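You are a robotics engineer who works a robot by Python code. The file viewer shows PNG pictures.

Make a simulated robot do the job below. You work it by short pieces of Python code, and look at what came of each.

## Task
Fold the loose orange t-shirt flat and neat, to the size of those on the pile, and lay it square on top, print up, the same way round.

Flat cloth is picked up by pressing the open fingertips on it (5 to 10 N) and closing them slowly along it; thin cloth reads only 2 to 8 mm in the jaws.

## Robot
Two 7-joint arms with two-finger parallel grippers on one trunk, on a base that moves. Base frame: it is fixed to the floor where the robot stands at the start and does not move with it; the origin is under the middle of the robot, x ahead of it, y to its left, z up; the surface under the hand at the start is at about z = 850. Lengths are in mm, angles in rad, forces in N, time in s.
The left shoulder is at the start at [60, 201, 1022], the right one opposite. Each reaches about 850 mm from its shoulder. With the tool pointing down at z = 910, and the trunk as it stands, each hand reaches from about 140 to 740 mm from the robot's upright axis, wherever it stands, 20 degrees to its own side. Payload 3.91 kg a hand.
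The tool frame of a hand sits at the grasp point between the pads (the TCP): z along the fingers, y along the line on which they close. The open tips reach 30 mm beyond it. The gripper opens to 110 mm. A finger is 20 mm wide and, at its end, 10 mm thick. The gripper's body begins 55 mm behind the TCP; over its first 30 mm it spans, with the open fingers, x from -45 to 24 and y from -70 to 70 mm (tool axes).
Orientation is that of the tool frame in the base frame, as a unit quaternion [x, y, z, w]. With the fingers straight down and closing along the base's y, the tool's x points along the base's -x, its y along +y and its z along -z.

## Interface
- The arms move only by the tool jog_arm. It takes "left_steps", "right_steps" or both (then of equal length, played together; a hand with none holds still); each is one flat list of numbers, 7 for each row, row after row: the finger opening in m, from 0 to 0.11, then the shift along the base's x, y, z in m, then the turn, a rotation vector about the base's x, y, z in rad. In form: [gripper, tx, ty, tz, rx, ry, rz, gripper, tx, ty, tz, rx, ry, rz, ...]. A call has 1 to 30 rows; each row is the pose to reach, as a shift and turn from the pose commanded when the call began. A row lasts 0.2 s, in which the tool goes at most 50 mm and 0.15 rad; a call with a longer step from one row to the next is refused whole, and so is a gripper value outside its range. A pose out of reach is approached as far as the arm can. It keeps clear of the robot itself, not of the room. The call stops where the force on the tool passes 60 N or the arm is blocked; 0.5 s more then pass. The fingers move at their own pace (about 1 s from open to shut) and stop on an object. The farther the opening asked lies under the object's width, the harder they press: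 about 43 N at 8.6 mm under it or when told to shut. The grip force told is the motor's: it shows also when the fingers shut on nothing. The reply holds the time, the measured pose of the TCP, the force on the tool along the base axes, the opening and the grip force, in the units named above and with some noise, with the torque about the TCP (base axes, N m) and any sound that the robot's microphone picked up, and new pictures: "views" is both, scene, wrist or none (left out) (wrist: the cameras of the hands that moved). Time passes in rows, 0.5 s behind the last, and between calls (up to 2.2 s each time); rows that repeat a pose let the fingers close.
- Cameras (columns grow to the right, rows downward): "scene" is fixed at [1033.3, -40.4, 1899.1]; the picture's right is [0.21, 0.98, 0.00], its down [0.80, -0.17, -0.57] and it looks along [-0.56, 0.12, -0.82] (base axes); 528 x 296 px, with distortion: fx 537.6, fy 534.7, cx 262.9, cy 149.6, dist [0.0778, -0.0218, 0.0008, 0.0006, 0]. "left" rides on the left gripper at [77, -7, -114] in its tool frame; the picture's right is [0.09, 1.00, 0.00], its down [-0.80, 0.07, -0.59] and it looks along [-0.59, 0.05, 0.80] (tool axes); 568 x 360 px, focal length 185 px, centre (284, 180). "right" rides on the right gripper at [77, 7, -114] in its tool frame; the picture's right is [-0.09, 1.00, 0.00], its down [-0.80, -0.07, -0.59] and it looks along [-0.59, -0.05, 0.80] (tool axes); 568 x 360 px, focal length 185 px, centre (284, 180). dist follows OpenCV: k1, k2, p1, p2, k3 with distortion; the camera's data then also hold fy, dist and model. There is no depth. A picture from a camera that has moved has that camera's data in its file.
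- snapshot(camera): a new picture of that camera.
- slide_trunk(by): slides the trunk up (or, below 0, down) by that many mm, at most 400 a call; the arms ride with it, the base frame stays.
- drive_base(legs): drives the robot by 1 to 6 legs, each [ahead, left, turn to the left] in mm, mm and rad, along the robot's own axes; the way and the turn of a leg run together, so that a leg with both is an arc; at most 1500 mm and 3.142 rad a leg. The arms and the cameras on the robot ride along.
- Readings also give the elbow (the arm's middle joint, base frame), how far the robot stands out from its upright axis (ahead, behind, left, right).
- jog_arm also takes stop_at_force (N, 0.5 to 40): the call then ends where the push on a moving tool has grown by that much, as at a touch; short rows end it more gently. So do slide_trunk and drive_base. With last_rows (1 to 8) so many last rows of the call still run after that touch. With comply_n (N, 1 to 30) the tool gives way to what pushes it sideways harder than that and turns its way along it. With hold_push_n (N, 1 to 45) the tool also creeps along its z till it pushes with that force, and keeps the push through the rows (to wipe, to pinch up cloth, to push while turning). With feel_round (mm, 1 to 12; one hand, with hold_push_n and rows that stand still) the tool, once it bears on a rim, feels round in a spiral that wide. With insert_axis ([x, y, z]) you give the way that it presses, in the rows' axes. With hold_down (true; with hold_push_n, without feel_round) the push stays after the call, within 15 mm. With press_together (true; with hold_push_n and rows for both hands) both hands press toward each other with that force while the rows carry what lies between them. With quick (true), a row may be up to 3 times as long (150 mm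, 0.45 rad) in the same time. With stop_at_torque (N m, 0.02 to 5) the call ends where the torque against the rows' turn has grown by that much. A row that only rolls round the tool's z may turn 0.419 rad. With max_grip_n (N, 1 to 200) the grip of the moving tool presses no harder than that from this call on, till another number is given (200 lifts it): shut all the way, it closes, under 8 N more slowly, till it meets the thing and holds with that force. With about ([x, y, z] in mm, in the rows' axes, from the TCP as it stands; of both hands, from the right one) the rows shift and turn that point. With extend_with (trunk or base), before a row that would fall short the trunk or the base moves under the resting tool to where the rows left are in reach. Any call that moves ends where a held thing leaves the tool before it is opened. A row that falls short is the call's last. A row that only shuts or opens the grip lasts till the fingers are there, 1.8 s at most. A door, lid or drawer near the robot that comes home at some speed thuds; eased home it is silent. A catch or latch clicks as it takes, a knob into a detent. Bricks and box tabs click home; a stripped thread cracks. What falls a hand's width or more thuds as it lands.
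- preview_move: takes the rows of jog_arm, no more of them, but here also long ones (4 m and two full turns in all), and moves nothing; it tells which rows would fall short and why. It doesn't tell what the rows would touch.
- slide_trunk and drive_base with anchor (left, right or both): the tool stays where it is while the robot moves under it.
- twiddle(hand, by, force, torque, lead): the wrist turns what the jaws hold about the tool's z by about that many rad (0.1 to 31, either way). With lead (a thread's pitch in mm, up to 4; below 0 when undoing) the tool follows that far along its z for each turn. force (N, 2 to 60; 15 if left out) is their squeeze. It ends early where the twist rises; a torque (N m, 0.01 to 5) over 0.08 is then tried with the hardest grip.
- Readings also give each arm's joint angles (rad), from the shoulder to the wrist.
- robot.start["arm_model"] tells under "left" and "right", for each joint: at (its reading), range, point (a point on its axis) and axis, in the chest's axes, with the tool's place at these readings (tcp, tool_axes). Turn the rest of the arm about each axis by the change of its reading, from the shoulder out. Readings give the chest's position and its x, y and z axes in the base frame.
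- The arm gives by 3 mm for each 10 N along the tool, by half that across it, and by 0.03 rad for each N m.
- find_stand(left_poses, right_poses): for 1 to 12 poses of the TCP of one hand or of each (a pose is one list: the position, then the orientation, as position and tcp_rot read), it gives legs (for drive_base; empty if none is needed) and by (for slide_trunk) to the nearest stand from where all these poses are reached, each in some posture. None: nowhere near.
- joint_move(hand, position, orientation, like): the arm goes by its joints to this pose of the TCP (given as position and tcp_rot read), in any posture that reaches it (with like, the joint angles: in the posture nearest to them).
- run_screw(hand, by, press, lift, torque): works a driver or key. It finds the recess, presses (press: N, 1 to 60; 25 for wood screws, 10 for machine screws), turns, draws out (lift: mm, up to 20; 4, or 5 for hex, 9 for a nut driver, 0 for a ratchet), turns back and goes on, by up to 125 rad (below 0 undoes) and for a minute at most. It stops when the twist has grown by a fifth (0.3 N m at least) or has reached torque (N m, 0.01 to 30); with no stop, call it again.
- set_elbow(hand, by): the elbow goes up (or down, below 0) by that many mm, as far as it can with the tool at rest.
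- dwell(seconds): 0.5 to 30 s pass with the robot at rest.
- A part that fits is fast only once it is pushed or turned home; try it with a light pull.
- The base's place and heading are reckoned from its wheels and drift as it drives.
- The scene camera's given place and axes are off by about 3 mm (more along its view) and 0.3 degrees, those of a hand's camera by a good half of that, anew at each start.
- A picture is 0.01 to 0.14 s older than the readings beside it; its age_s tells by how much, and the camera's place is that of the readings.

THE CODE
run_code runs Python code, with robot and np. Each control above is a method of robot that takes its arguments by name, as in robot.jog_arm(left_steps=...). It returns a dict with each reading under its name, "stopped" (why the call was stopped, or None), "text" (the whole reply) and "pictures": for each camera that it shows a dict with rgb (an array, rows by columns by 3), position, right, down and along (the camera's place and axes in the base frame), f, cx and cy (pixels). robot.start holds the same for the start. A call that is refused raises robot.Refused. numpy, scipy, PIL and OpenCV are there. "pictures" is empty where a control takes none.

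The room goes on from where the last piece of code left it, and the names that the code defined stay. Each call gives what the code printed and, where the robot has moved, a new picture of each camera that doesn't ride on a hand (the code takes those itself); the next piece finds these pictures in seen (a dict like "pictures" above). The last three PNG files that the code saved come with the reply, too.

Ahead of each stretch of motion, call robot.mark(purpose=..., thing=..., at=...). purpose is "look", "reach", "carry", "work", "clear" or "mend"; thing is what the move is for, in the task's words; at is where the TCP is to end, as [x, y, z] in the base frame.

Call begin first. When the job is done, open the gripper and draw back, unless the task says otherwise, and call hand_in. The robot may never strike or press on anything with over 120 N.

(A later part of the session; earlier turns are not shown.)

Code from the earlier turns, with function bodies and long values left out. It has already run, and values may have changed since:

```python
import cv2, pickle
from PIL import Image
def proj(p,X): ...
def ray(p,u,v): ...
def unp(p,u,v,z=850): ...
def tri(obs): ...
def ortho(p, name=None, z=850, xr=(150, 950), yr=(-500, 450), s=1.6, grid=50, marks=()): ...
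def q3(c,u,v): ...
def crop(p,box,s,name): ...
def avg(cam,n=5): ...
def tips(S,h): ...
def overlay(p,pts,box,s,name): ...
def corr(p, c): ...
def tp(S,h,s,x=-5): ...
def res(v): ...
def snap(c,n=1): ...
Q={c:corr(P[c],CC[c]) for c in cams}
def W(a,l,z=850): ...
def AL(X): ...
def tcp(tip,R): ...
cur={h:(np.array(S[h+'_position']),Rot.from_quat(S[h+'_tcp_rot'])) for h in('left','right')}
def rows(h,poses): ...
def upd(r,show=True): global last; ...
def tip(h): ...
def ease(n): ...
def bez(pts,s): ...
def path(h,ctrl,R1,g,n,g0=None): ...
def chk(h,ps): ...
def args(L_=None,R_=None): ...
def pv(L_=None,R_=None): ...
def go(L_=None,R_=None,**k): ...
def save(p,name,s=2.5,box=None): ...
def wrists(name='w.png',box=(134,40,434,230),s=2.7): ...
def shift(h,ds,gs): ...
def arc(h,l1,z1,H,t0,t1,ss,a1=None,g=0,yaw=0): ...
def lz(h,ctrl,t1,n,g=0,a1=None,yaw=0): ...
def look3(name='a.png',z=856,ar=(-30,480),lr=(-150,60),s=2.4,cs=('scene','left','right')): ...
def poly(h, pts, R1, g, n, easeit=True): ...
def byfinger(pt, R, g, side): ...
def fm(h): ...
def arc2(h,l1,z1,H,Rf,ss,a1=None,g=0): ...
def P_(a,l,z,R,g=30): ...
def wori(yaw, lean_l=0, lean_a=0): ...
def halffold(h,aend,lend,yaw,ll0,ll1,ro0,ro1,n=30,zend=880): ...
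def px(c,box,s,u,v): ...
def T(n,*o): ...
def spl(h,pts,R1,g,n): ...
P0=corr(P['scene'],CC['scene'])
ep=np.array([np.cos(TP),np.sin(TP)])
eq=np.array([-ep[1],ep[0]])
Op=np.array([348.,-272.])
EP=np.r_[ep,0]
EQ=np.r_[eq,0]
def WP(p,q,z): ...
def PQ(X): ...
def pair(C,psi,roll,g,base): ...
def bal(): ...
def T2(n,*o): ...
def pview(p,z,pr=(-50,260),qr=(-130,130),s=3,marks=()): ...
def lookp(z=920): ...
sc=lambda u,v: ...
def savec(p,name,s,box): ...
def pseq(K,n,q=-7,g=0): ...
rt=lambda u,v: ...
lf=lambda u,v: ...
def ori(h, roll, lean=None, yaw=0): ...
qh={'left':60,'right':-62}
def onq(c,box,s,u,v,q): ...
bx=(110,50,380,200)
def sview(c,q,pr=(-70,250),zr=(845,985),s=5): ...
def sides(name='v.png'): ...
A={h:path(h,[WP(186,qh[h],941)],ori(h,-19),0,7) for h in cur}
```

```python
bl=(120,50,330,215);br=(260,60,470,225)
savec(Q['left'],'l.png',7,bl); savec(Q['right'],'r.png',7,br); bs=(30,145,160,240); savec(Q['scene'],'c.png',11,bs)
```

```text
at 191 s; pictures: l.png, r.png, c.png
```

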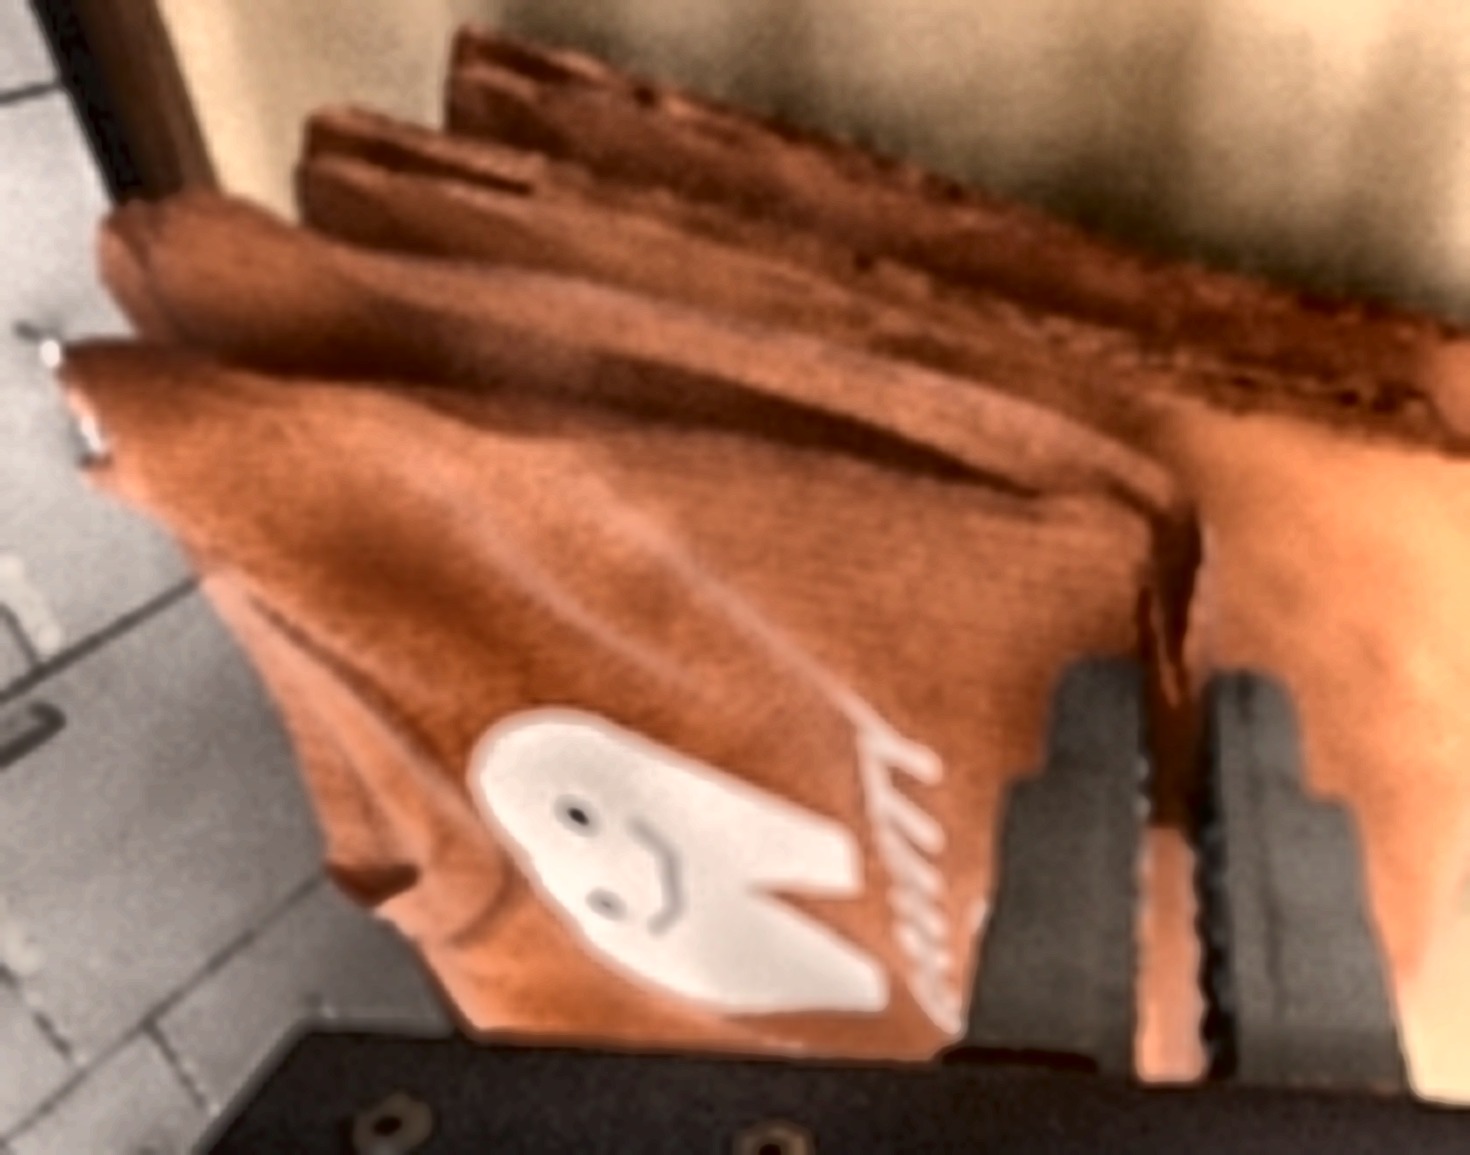

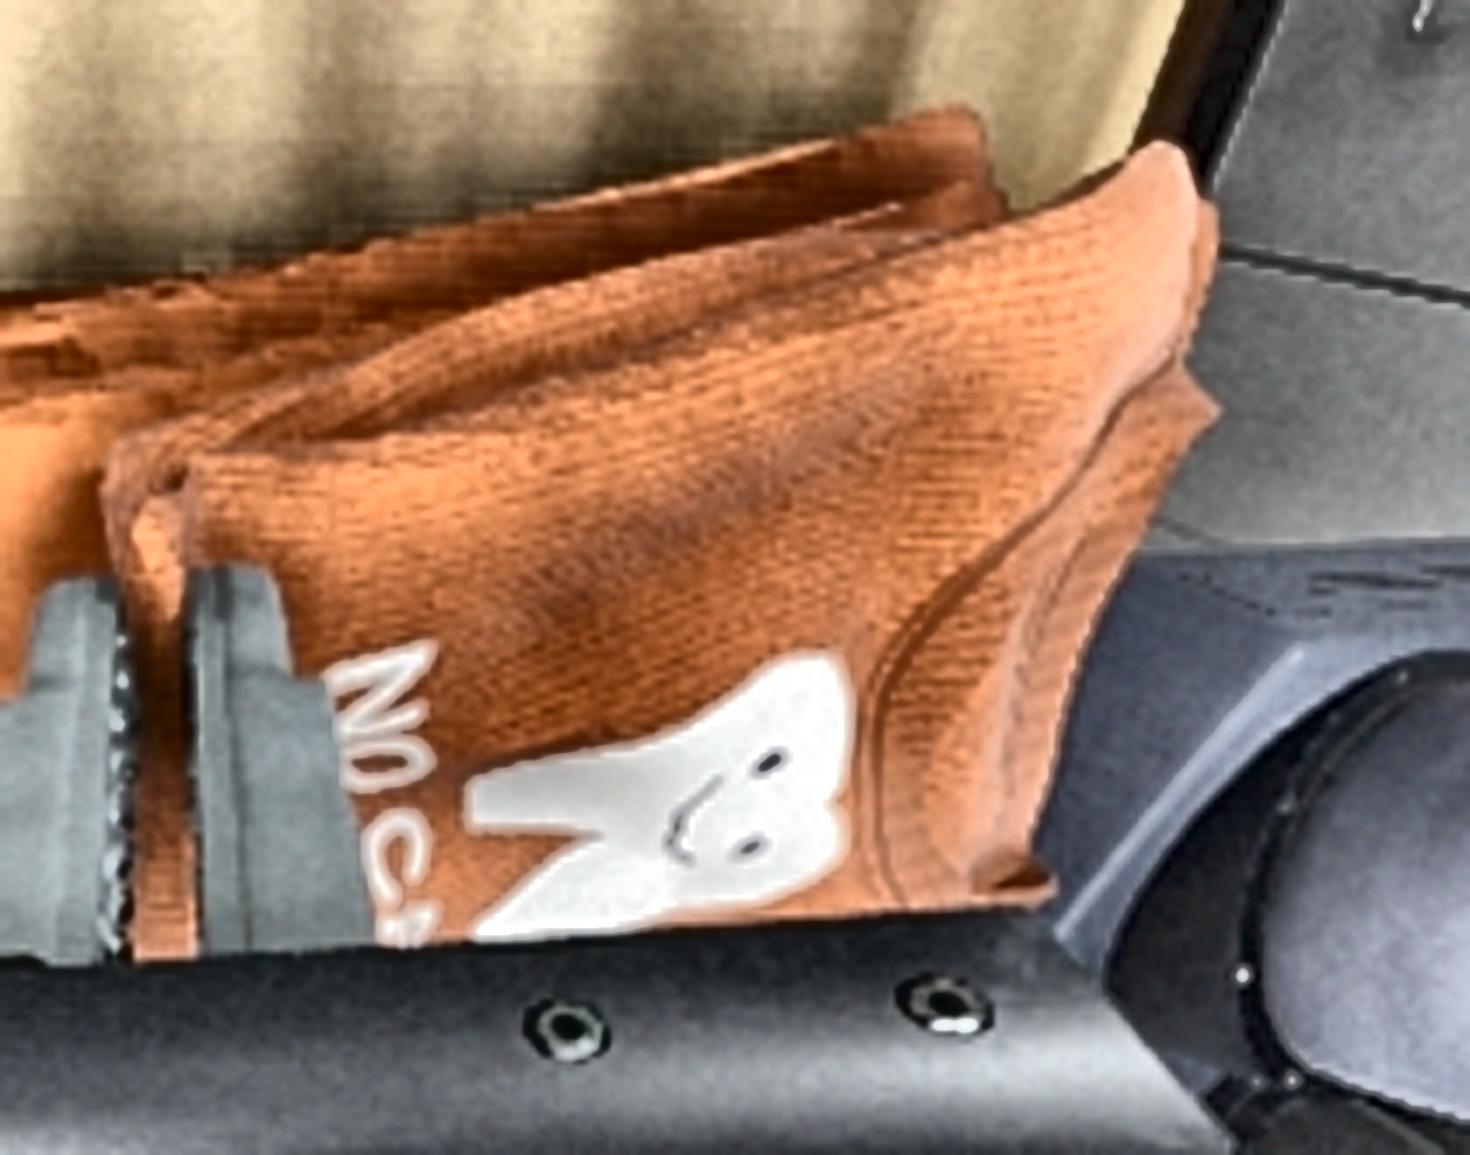

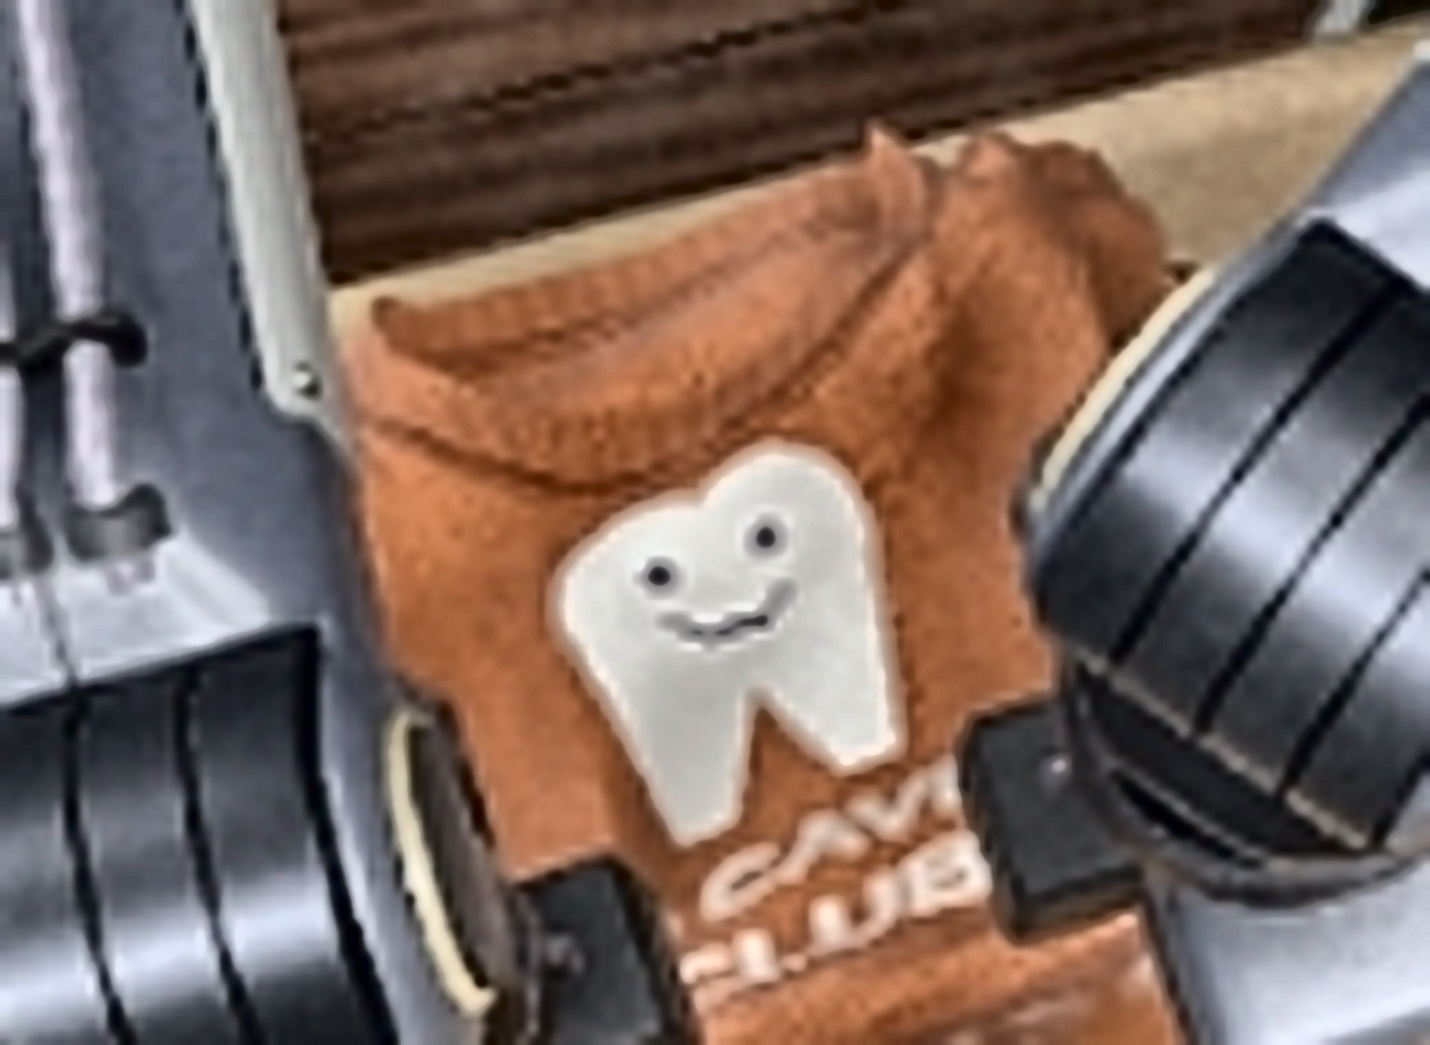

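```python
Lx=lambda u,v:px('left',bl,7,u,v);Rx=lambda u,v:px('right',br,7,u,v);Sx=lambda u,v:px('scene',bs,11,u,v)
T2('collar R',Lx(325,868),Rx(1222,410),Sx(375,298))
T2('collar L',Lx(85,470),Rx(1058,888),Sx(872,120))
T2('eye R',Lx(603,905),Rx(768,762),Sx(658,575))
T2('eye L',Lx(577,815),Rx(749,849),Sx(766,537))
T2('crotch',Lx(750,888),Rx(605,840),Sx(762,690))
T2('shoulder L',Lx(62,360),Sx(985,138))
T2('hem L',Lx(105,215),Sx(1080,145))
T2('root L',Lx(858,875),Rx(470,935),Sx(880,762))
T2('root R',Lx(885,995),Rx(468,800),Sx(705,838))
print(onq('right',br,7,1165,142,-86),onq('right',br,7,1165,142,-92),onq('right',br,7,1165,142,-98))
print(PQ(Q['right']['position']),Q['right']['position'])
save(P0,'c.png',7,(10,140,210,296))
```

```text
collar R [ -6.9 -53.6] 930.9 2.1
collar L [-6.  44.1] 936.6 2.3
eye R [ 82.9 -15.6] 941.6 1.3
eye L [81.   4.3] 939.6 1.5
crotch [110.3  -4.4] 936.0 2.4
shoulder L [ 2.5 63.1] 933.2 0.8
hem L [-1.9 78.5] 914.1 0.3
root L [133.6  10.3] 935.8 1.9
root R [136.5 -20.4] 936.2 1.8
(np.float64(-35.4), np.float64(886.0)) (np.float64(-7.0), np.float64(907.6)) (np.float64(21.4), np.float64(929.1))
[ 224.56234581 -140.95931715] [ 594.4898238  -369.67570326 1083.45892045]
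at 191 s; pictures: c.png
```

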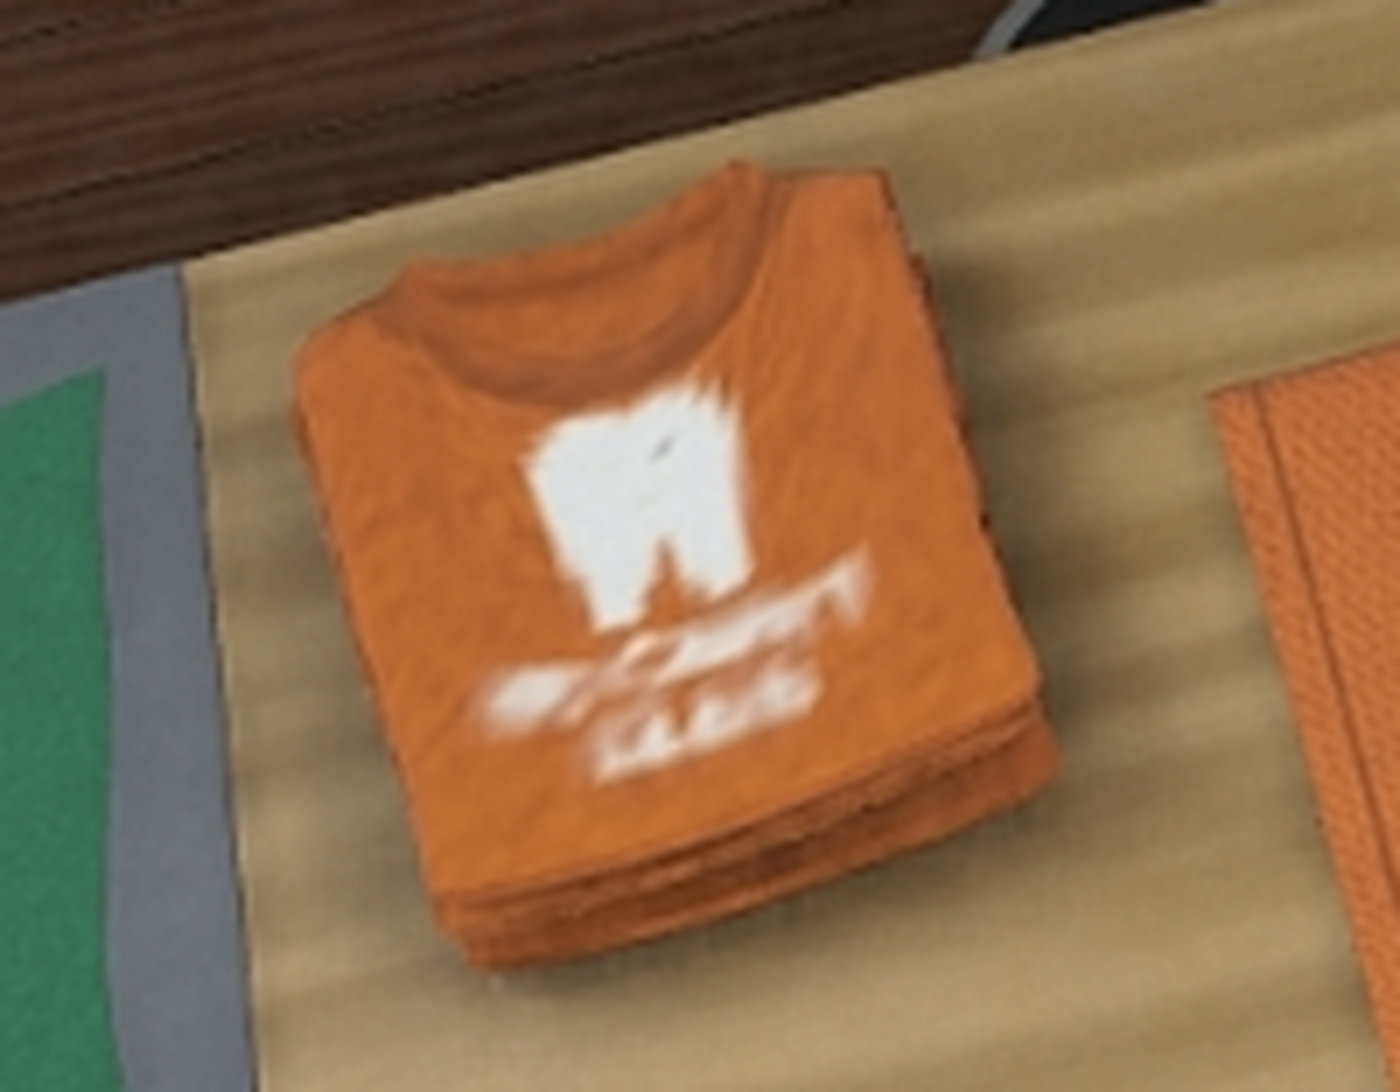

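```python
qh={'left':62.5,'right':-59.5}
A={h:path(h,[WP(201,qh[h],938),WP(203,qh[h],926.5)],ori(h,-17),0,6) for h in cur}
pv(A['left'],A['right'])
go(A['left'],A['right'])
for h in cur: print(h,PQ(tip(h)))
sides()
Q['scene']=snap('scene',4); save(Q['scene'],'c.png',6,(10,140,210,296))
wrists('w.png',(104,30,464,230),2.2)
```

```text
[array([5.072, 0.008]), array([5.235, 0.008])] every row is in reach
t 192.4 stopped None
  left tip [ 536.3 -173.7  926.3] AL [-92.3  66.9] F [-0.4, -0.4, 0.3] gap 6.5 grip 5.9
  right tip [ 558.8 -293.9  927.6] AL [-214.5   71.3] F [-0.6, 0.1, 0.9] gap 7.1 grip 12.2
left [203.05268029  62.33076379]
right [203.2676686  -59.90231246]
at 199 s; pictures: scene, v.png, c.png, w.png
```

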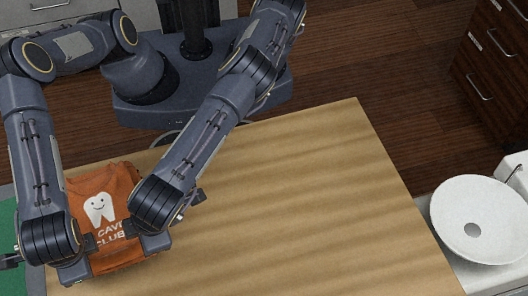

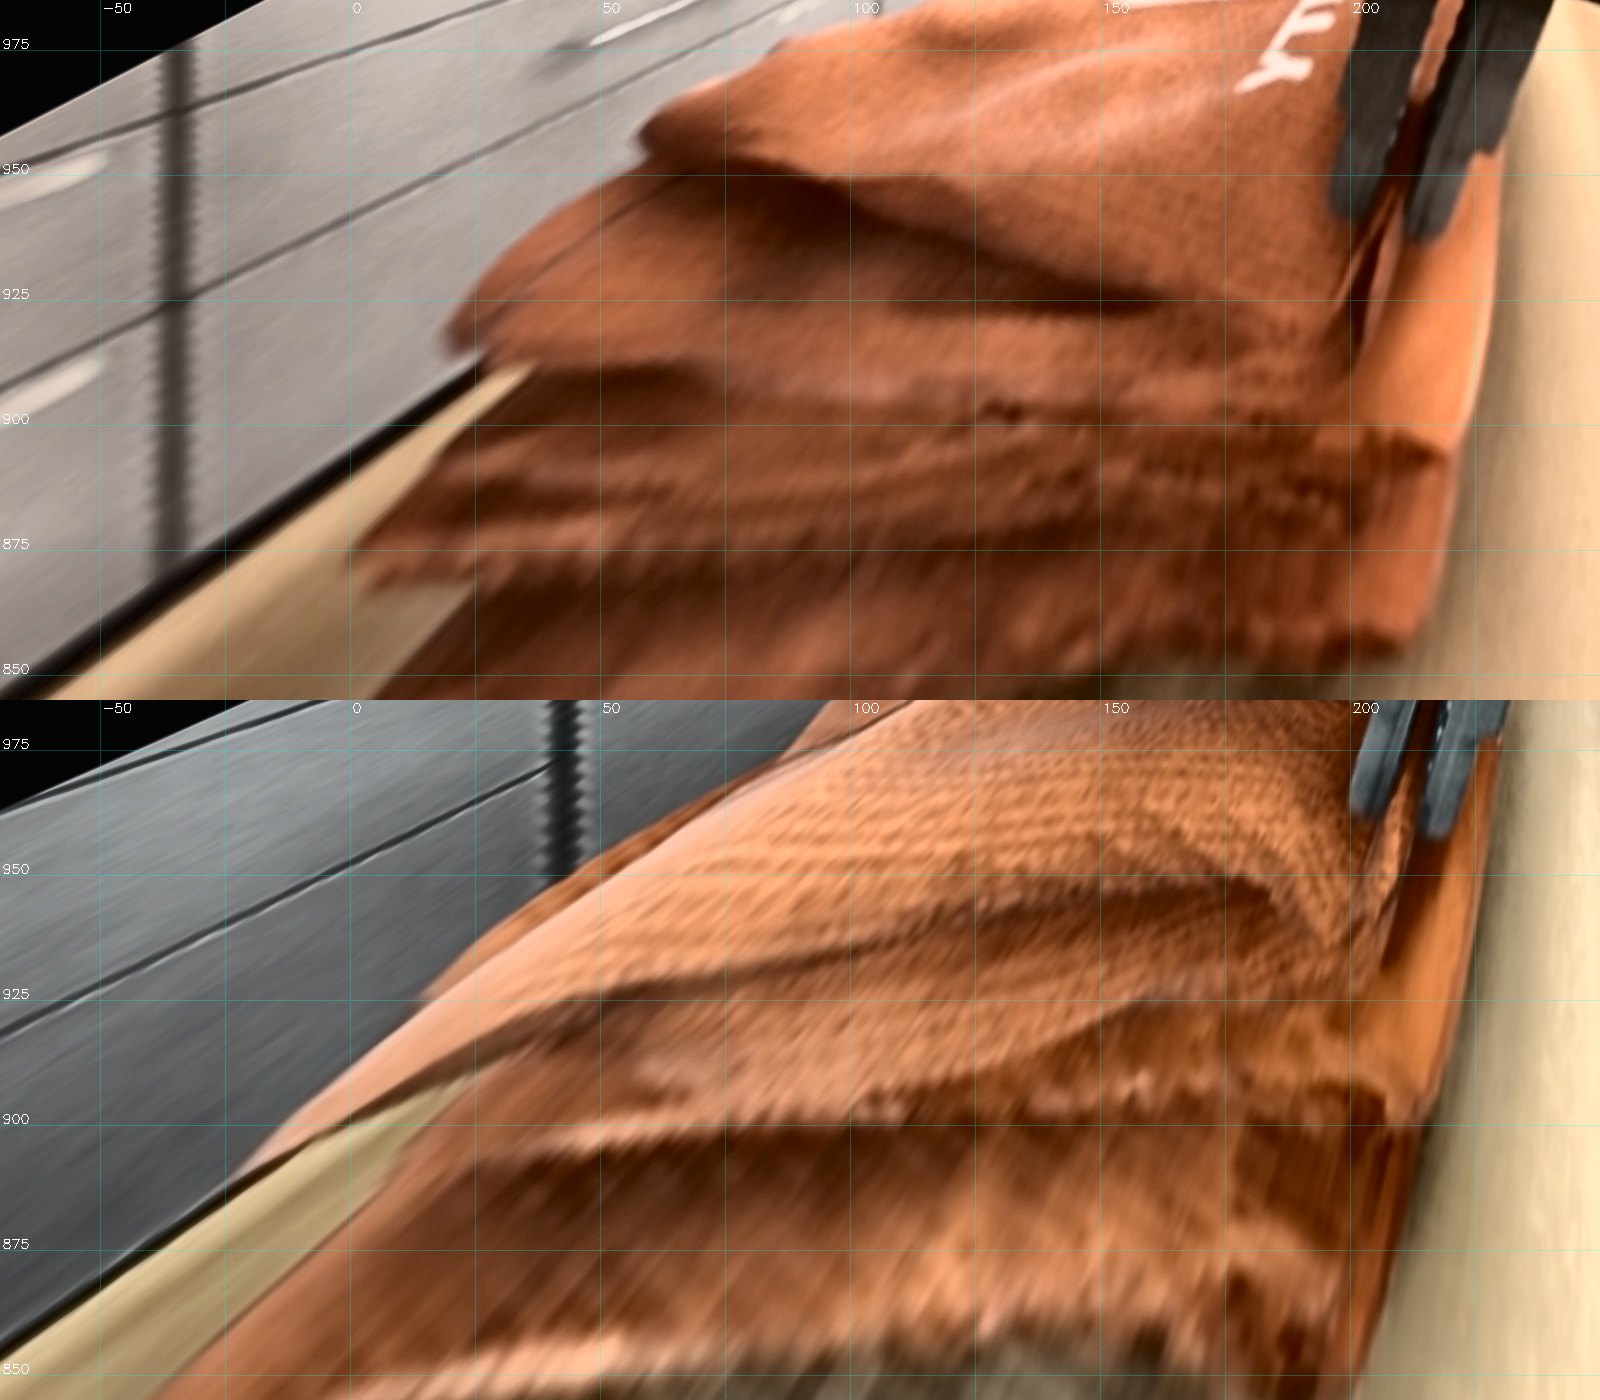

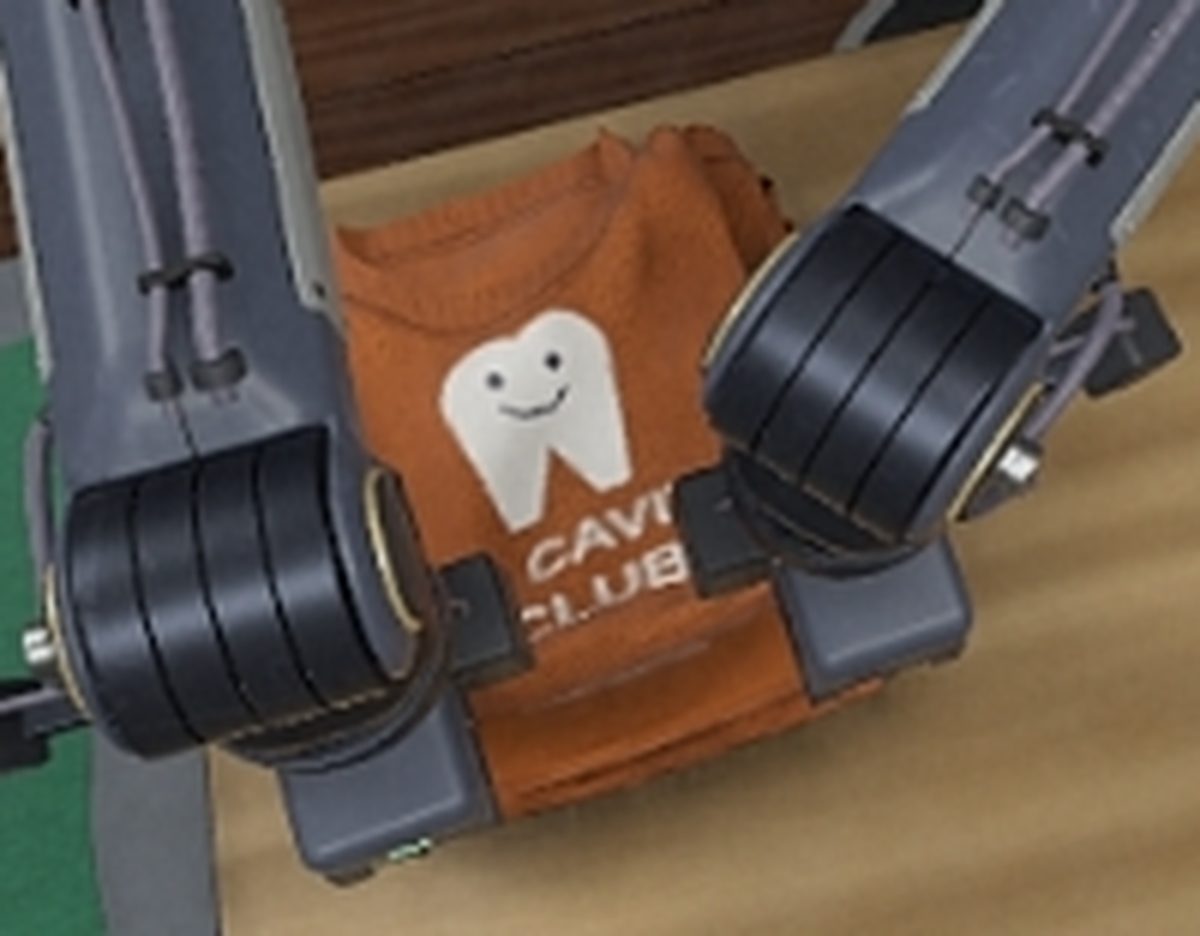

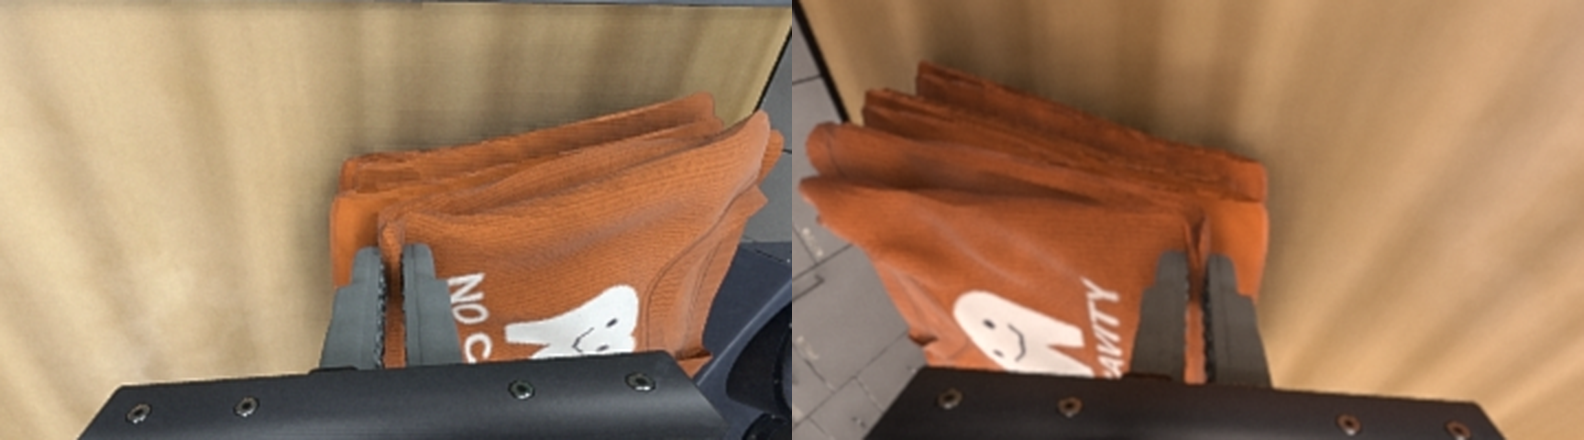

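```python
bl=(100,50,340,215);br=(240,60,470,225)
savec(Q['left'],'l.png',6.5,bl); savec(Q['right'],'r.png',6.5,br); bs=(40,150,170,290); savec(Q['scene'],'c.png',9,bs)
```

```text
at 199 s; pictures: l.png, r.png, c.png
```

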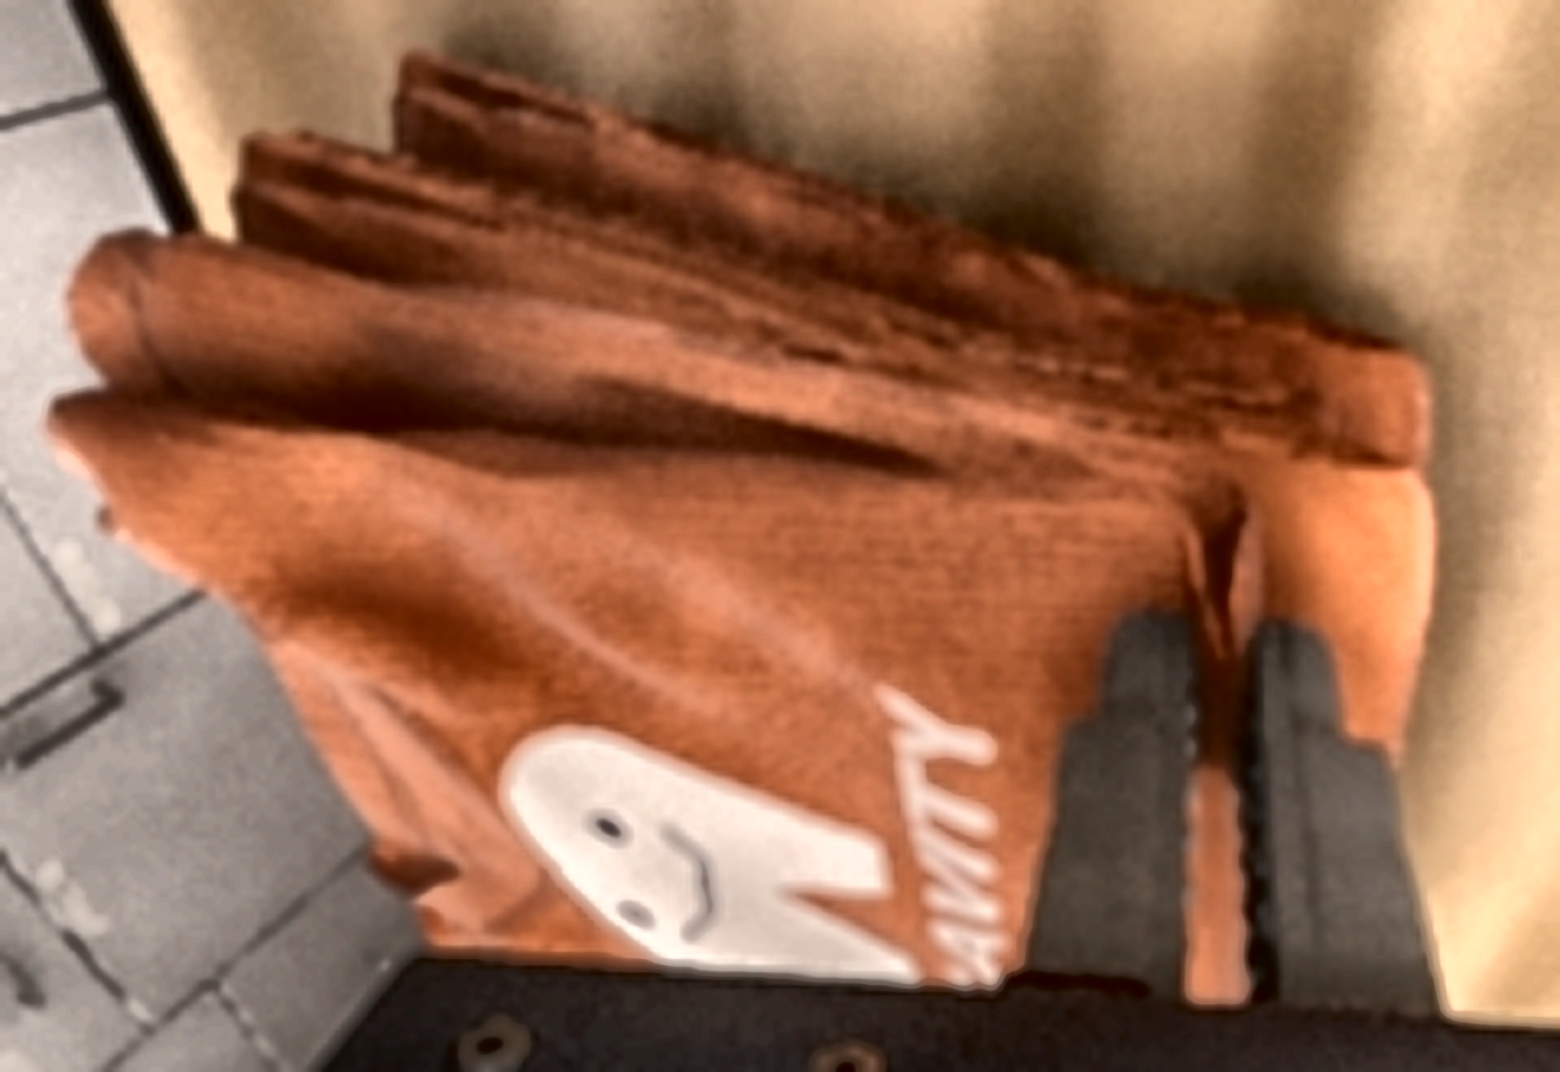

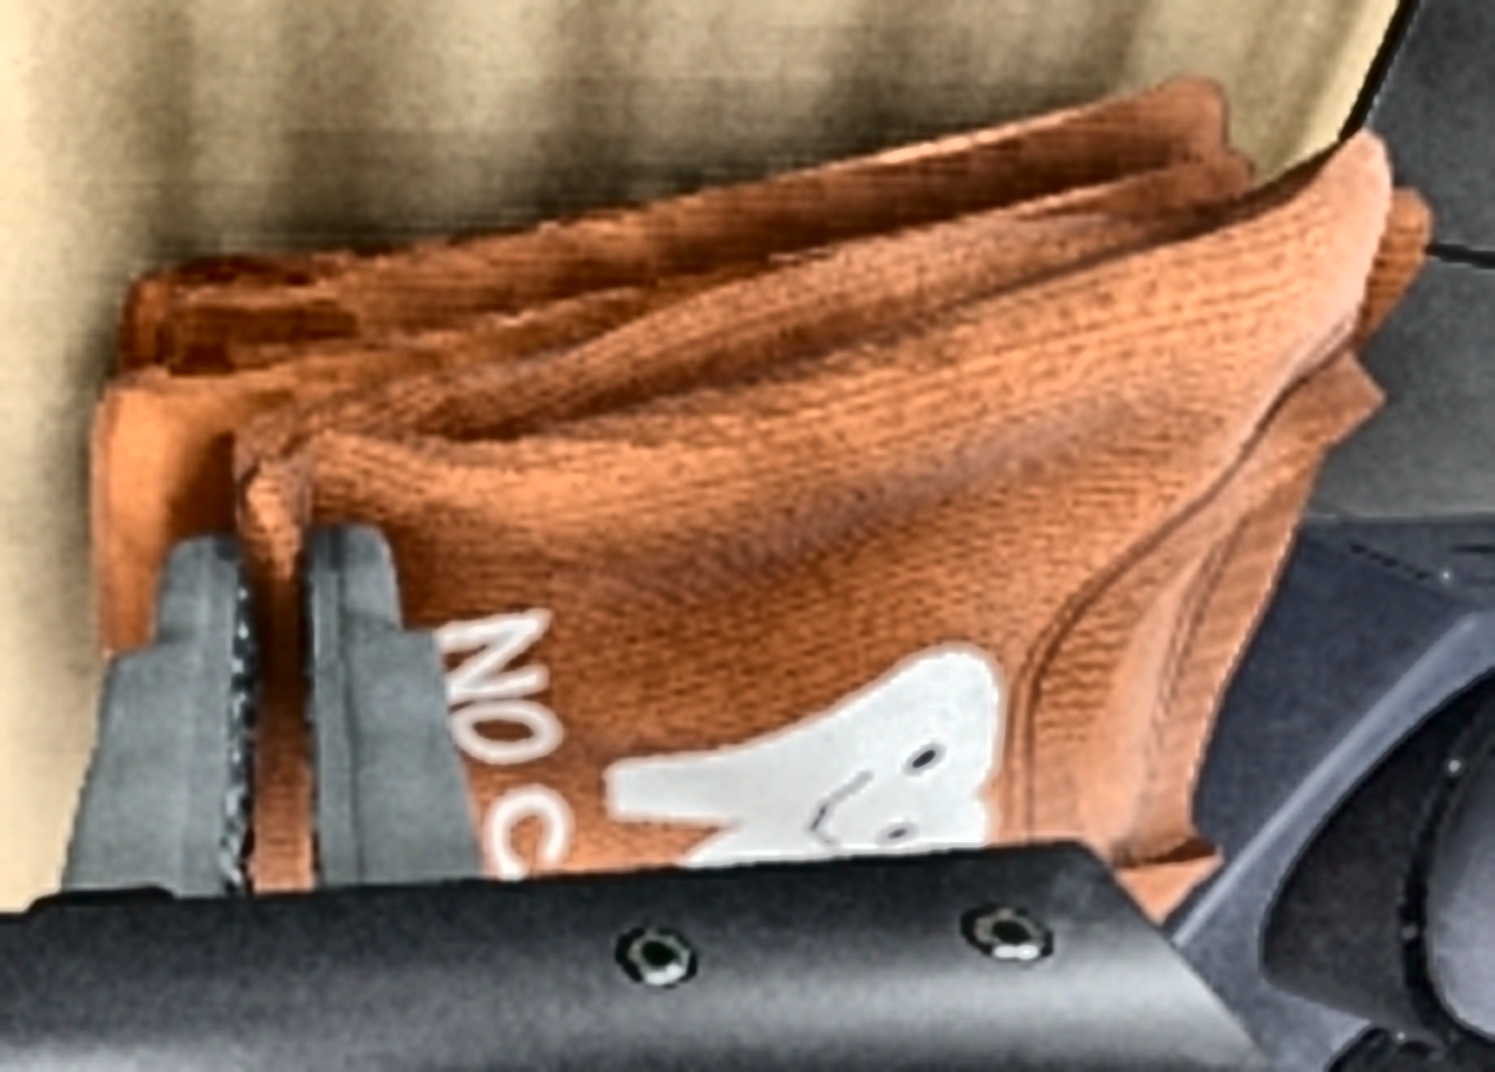

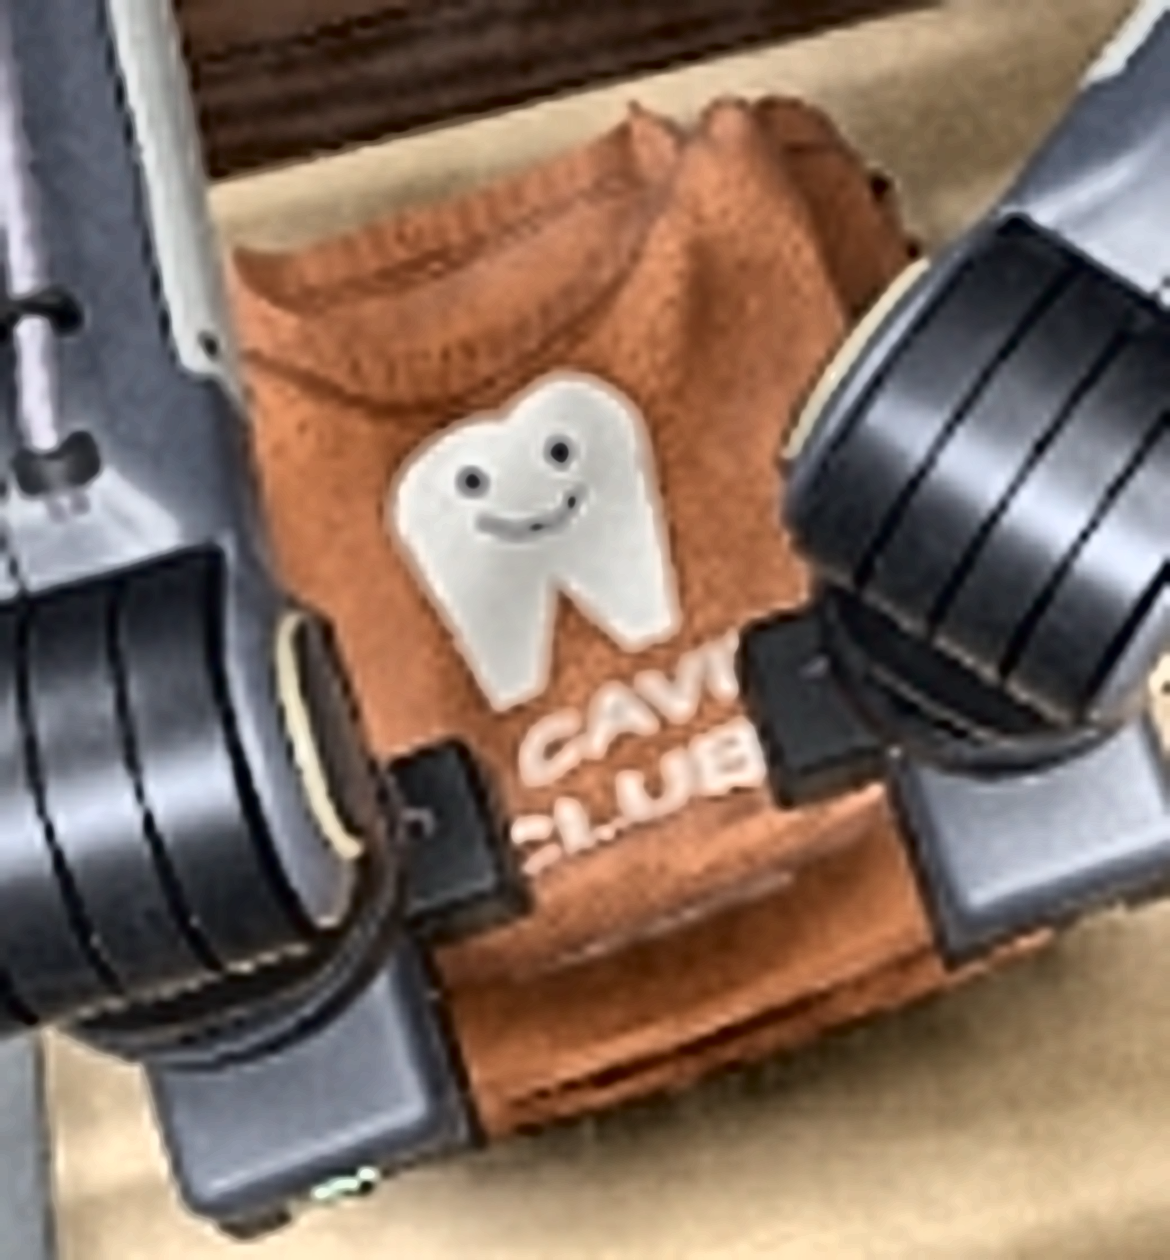

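```python
Lx=lambda u,v:px('left',bl,6.5,u,v);Rx=lambda u,v:px('right',br,6.5,u,v);Sx=lambda u,v:px('scene',bs,9,u,v)
T2('collar R',Lx(370,852),Rx(1385,402),Sx(232,248))
T2('collar L',Lx(98,520),Rx(1222,858),Sx(632,100))
T2('eye R',Lx(635,913),Rx(925,757),Sx(472,481))
T2('eye L',Lx(607,827),Rx(897,832),Sx(560,452))
T2('shoulder L',Lx(50,410),Sx(730,98))
T2('hem L',Lx(72,285),Sx(785,98))
print('hemR',[onq('right',br,6.5,1428,205,q) for q in(-70,-76,-82,-88)])
print('shR',[onq('right',br,6.5,1370,130,q) for q in(-82,-88,-94)])
print('pile top far L',[onq('left',bl,6.5,1435,520,q) for q in(70,78,86)])
print('pile bot far L',[onq('left',bl,6.5,1430,400,q) for q in(70,78,86)])
print('pile top far R',[onq('right',br,6.5,92,440,q) for q in(-72,-80,-88)])
print('pile bot far R',[onq('right',br,6.5,120,320,q) for q in(-72,-80,-88)])
print(PQ(Q['left']['position']),PQ(Q['right']['position']))
```

```text
collar R [  6.  -52.2] 927.4 2.9
collar L [ 7.9 42.1] 938.0 1.9
eye R [ 99.3 -13.7] 942.6 1.7
eye L [97.1  5.5] 939.4 1.5
shoulder L [16.2 63.7] 937.6 0.0
hem L [ 8.6 75.2] 920.5 0.1
hemR [(np.float64(-44.1), np.float64(892.3)), (np.float64(-19.3), np.float64(908.0)), (np.float64(5.5), np.float64(923.7)), (np.float64(30.2), np.float64(939.4))]
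shR [(np.float64(-40.0), np.float64(878.8)), (np.float64(-10.4), np.float64(899.3)), (np.float64(19.2), np.float64(919.8))]
pile top far L [(np.float64(224.3), np.float64(881.1)), (np.float64(225.0), np.float64(895.5)), (np.float64(225.8), np.float64(909.8))]
pile bot far L [(np.float64(215.8), np.float64(840.5)), (np.float64(217.3), np.float64(858.2)), (np.float64(218.8), np.float64(876.0))]
pile top far R [(np.float64(218.0), np.float64(884.4)), (np.float64(220.3), np.float64(906.9)), (np.float64(222.7), np.float64(929.5))]
pile bot far R [(np.float64(201.3), np.float64(819.6)), (np.float64(205.6), np.float64(850.0)), (np.float64(210.0), np.float64(880.4))]
[233.67916884 165.89446363] [ 237.17138102 -138.12858737]
at 199 s; pictures: none, as the robot has not moved
```

```python
robot.mark(purpose='clear',thing='folded orange t-shirt on the pile',at=[float(v) for v in cur['left'][0]+18*EP+[0,0,25]])
A={}
for h in cur:
    s=1 if h=='left' else -1
    yv=cur[h][1].apply([0,s,0])
    A[h]=shift(h,[d*yv+[0,0,z] for d,z in ((0,0),(4,0),(9,0),(14,0),(17,0),(18,0))],[18,26,34,42,42,42])
pv(A['left'],A['right'])
go(A['left'],A['right'])
wrists('w.png',(104,30,464,230),2.2)
```

```text
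[array([5., 0.]), array([5., 0.])] every row is in reach
t 205.4 stopped None
  left tip [ 553.3 -170.3  921.5] AL [-91.5  84.2] F [-0.5, -0.6, 0.4] gap 41.8 grip 0.2
  right tip [ 575.1 -290.3  921.7] AL [-213.4   87.9] F [-0.1, -0.3, 0.0] gap 42.2 grip 0.2
at 208 s; pictures: scene, w.png
```

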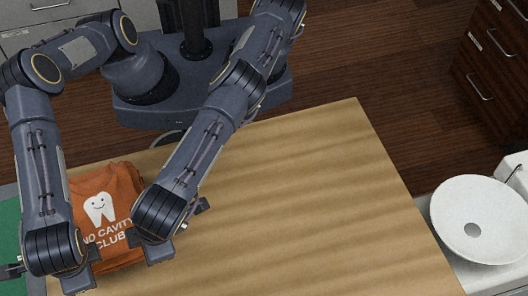

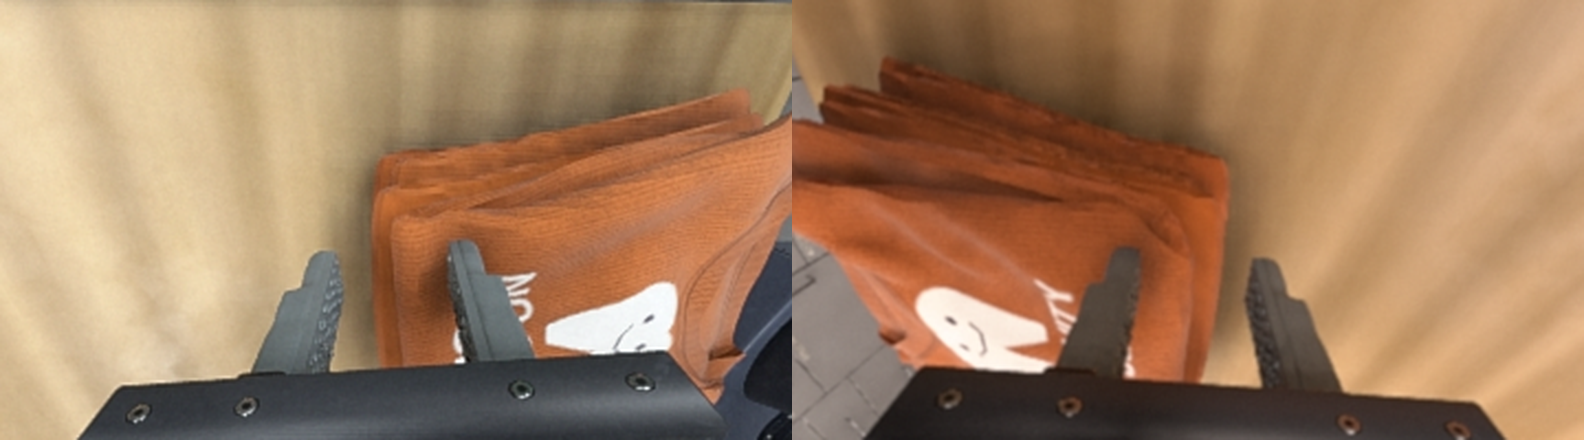

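```python
qh={'left':60,'right':-62}
for roll in (-4,-8,-12):
    print(roll); pv(*[[(0,tcp(WP(248,qh[h],890),ori(h,roll)),ori(h,roll))] for h in('left','right')])
A={h:path(h,[tip(h)+[0,0,45]+8*EP,WP(252,qh[h],962)],ori(h,-9),20,5,g0=42) for h in cur}
pv(A['left'],A['right'])
```

```text
-4
[array([36.966,  0.228]), array([37.319,  0.227])] every row is in reach
-8
[array([38.339,  0.158]), array([38.724,  0.157])] every row is in reach
-12
[array([39.87 ,  0.088]), array([40.286,  0.087])] every row is in reach
[array([16.632,  0.04 ]), array([16.631,  0.039])] left hand would fall short: row 3, 4, 5 (row 3: joint 4 at its end (1 is at the shoulder); short by 9.0 mm and 0.017 rad; the last pose is in reach with the trunk moved by 50.0 mm; with extend_with the robot looks for a place from which the rows are in reach)
at 212 s; pictures: scene
```

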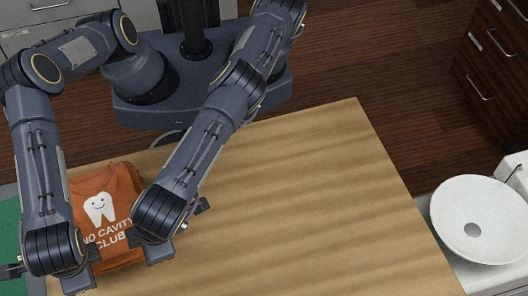

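```python
def tr(A):
    for h in A: print(h,[ (PQ(p+R.apply([0,0,30])).round(0).tolist(),round((p+R.apply([0,0,30]))[2]),round(g)) for g,p,R in A[h]])
A={}
for h in cur:
    K=[(221,932,-14,42),(222,944,-9,40),(227,953,-4,34),(236,955,-2,26),(245,952,-2,18)]
    A[h]=[(g,tcp(WP(p,qh[h],z),ori(h,r)),ori(h,r)) for p,z,r,g in K]
pv(A['left'],A['right'])
```

```text
[array([12.607,  0.087]), array([12.619,  0.087])] every row is in reach
at 213 s; pictures: scene
```

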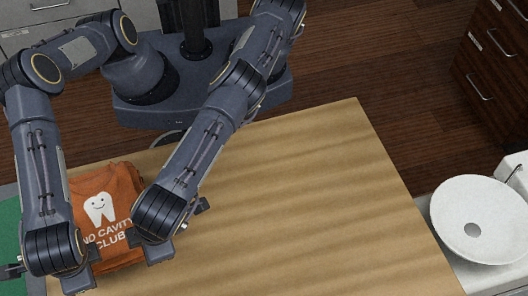

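```python
robot.mark(purpose='mend',thing='top shirt of the pile, nudged out of line',at=[float(v) for v in tcp(WP(225,60,890),ori('left',-10))])
go(A['left'],A['right'])
sides()
Q['scene']=snap('scene',4); save(Q['scene'],'c.png',6,(10,140,210,296))
wrists('w.png',(44,30,524,230),1.65)
```

```text
t 214.2 stopped None
  left tip [ 577.3 -168.   951.5] AL [-92.8 108.3] F [-0.2, -0.6, 0.0] gap 18.0 grip 0.0
  right tip [ 600.8 -288.   951.8] AL [-214.9  113.7] F [-0.2, -0.4, -0.1] gap 18.0 grip 0.1
at 214 s; pictures: scene, v.png, c.png, w.png
```

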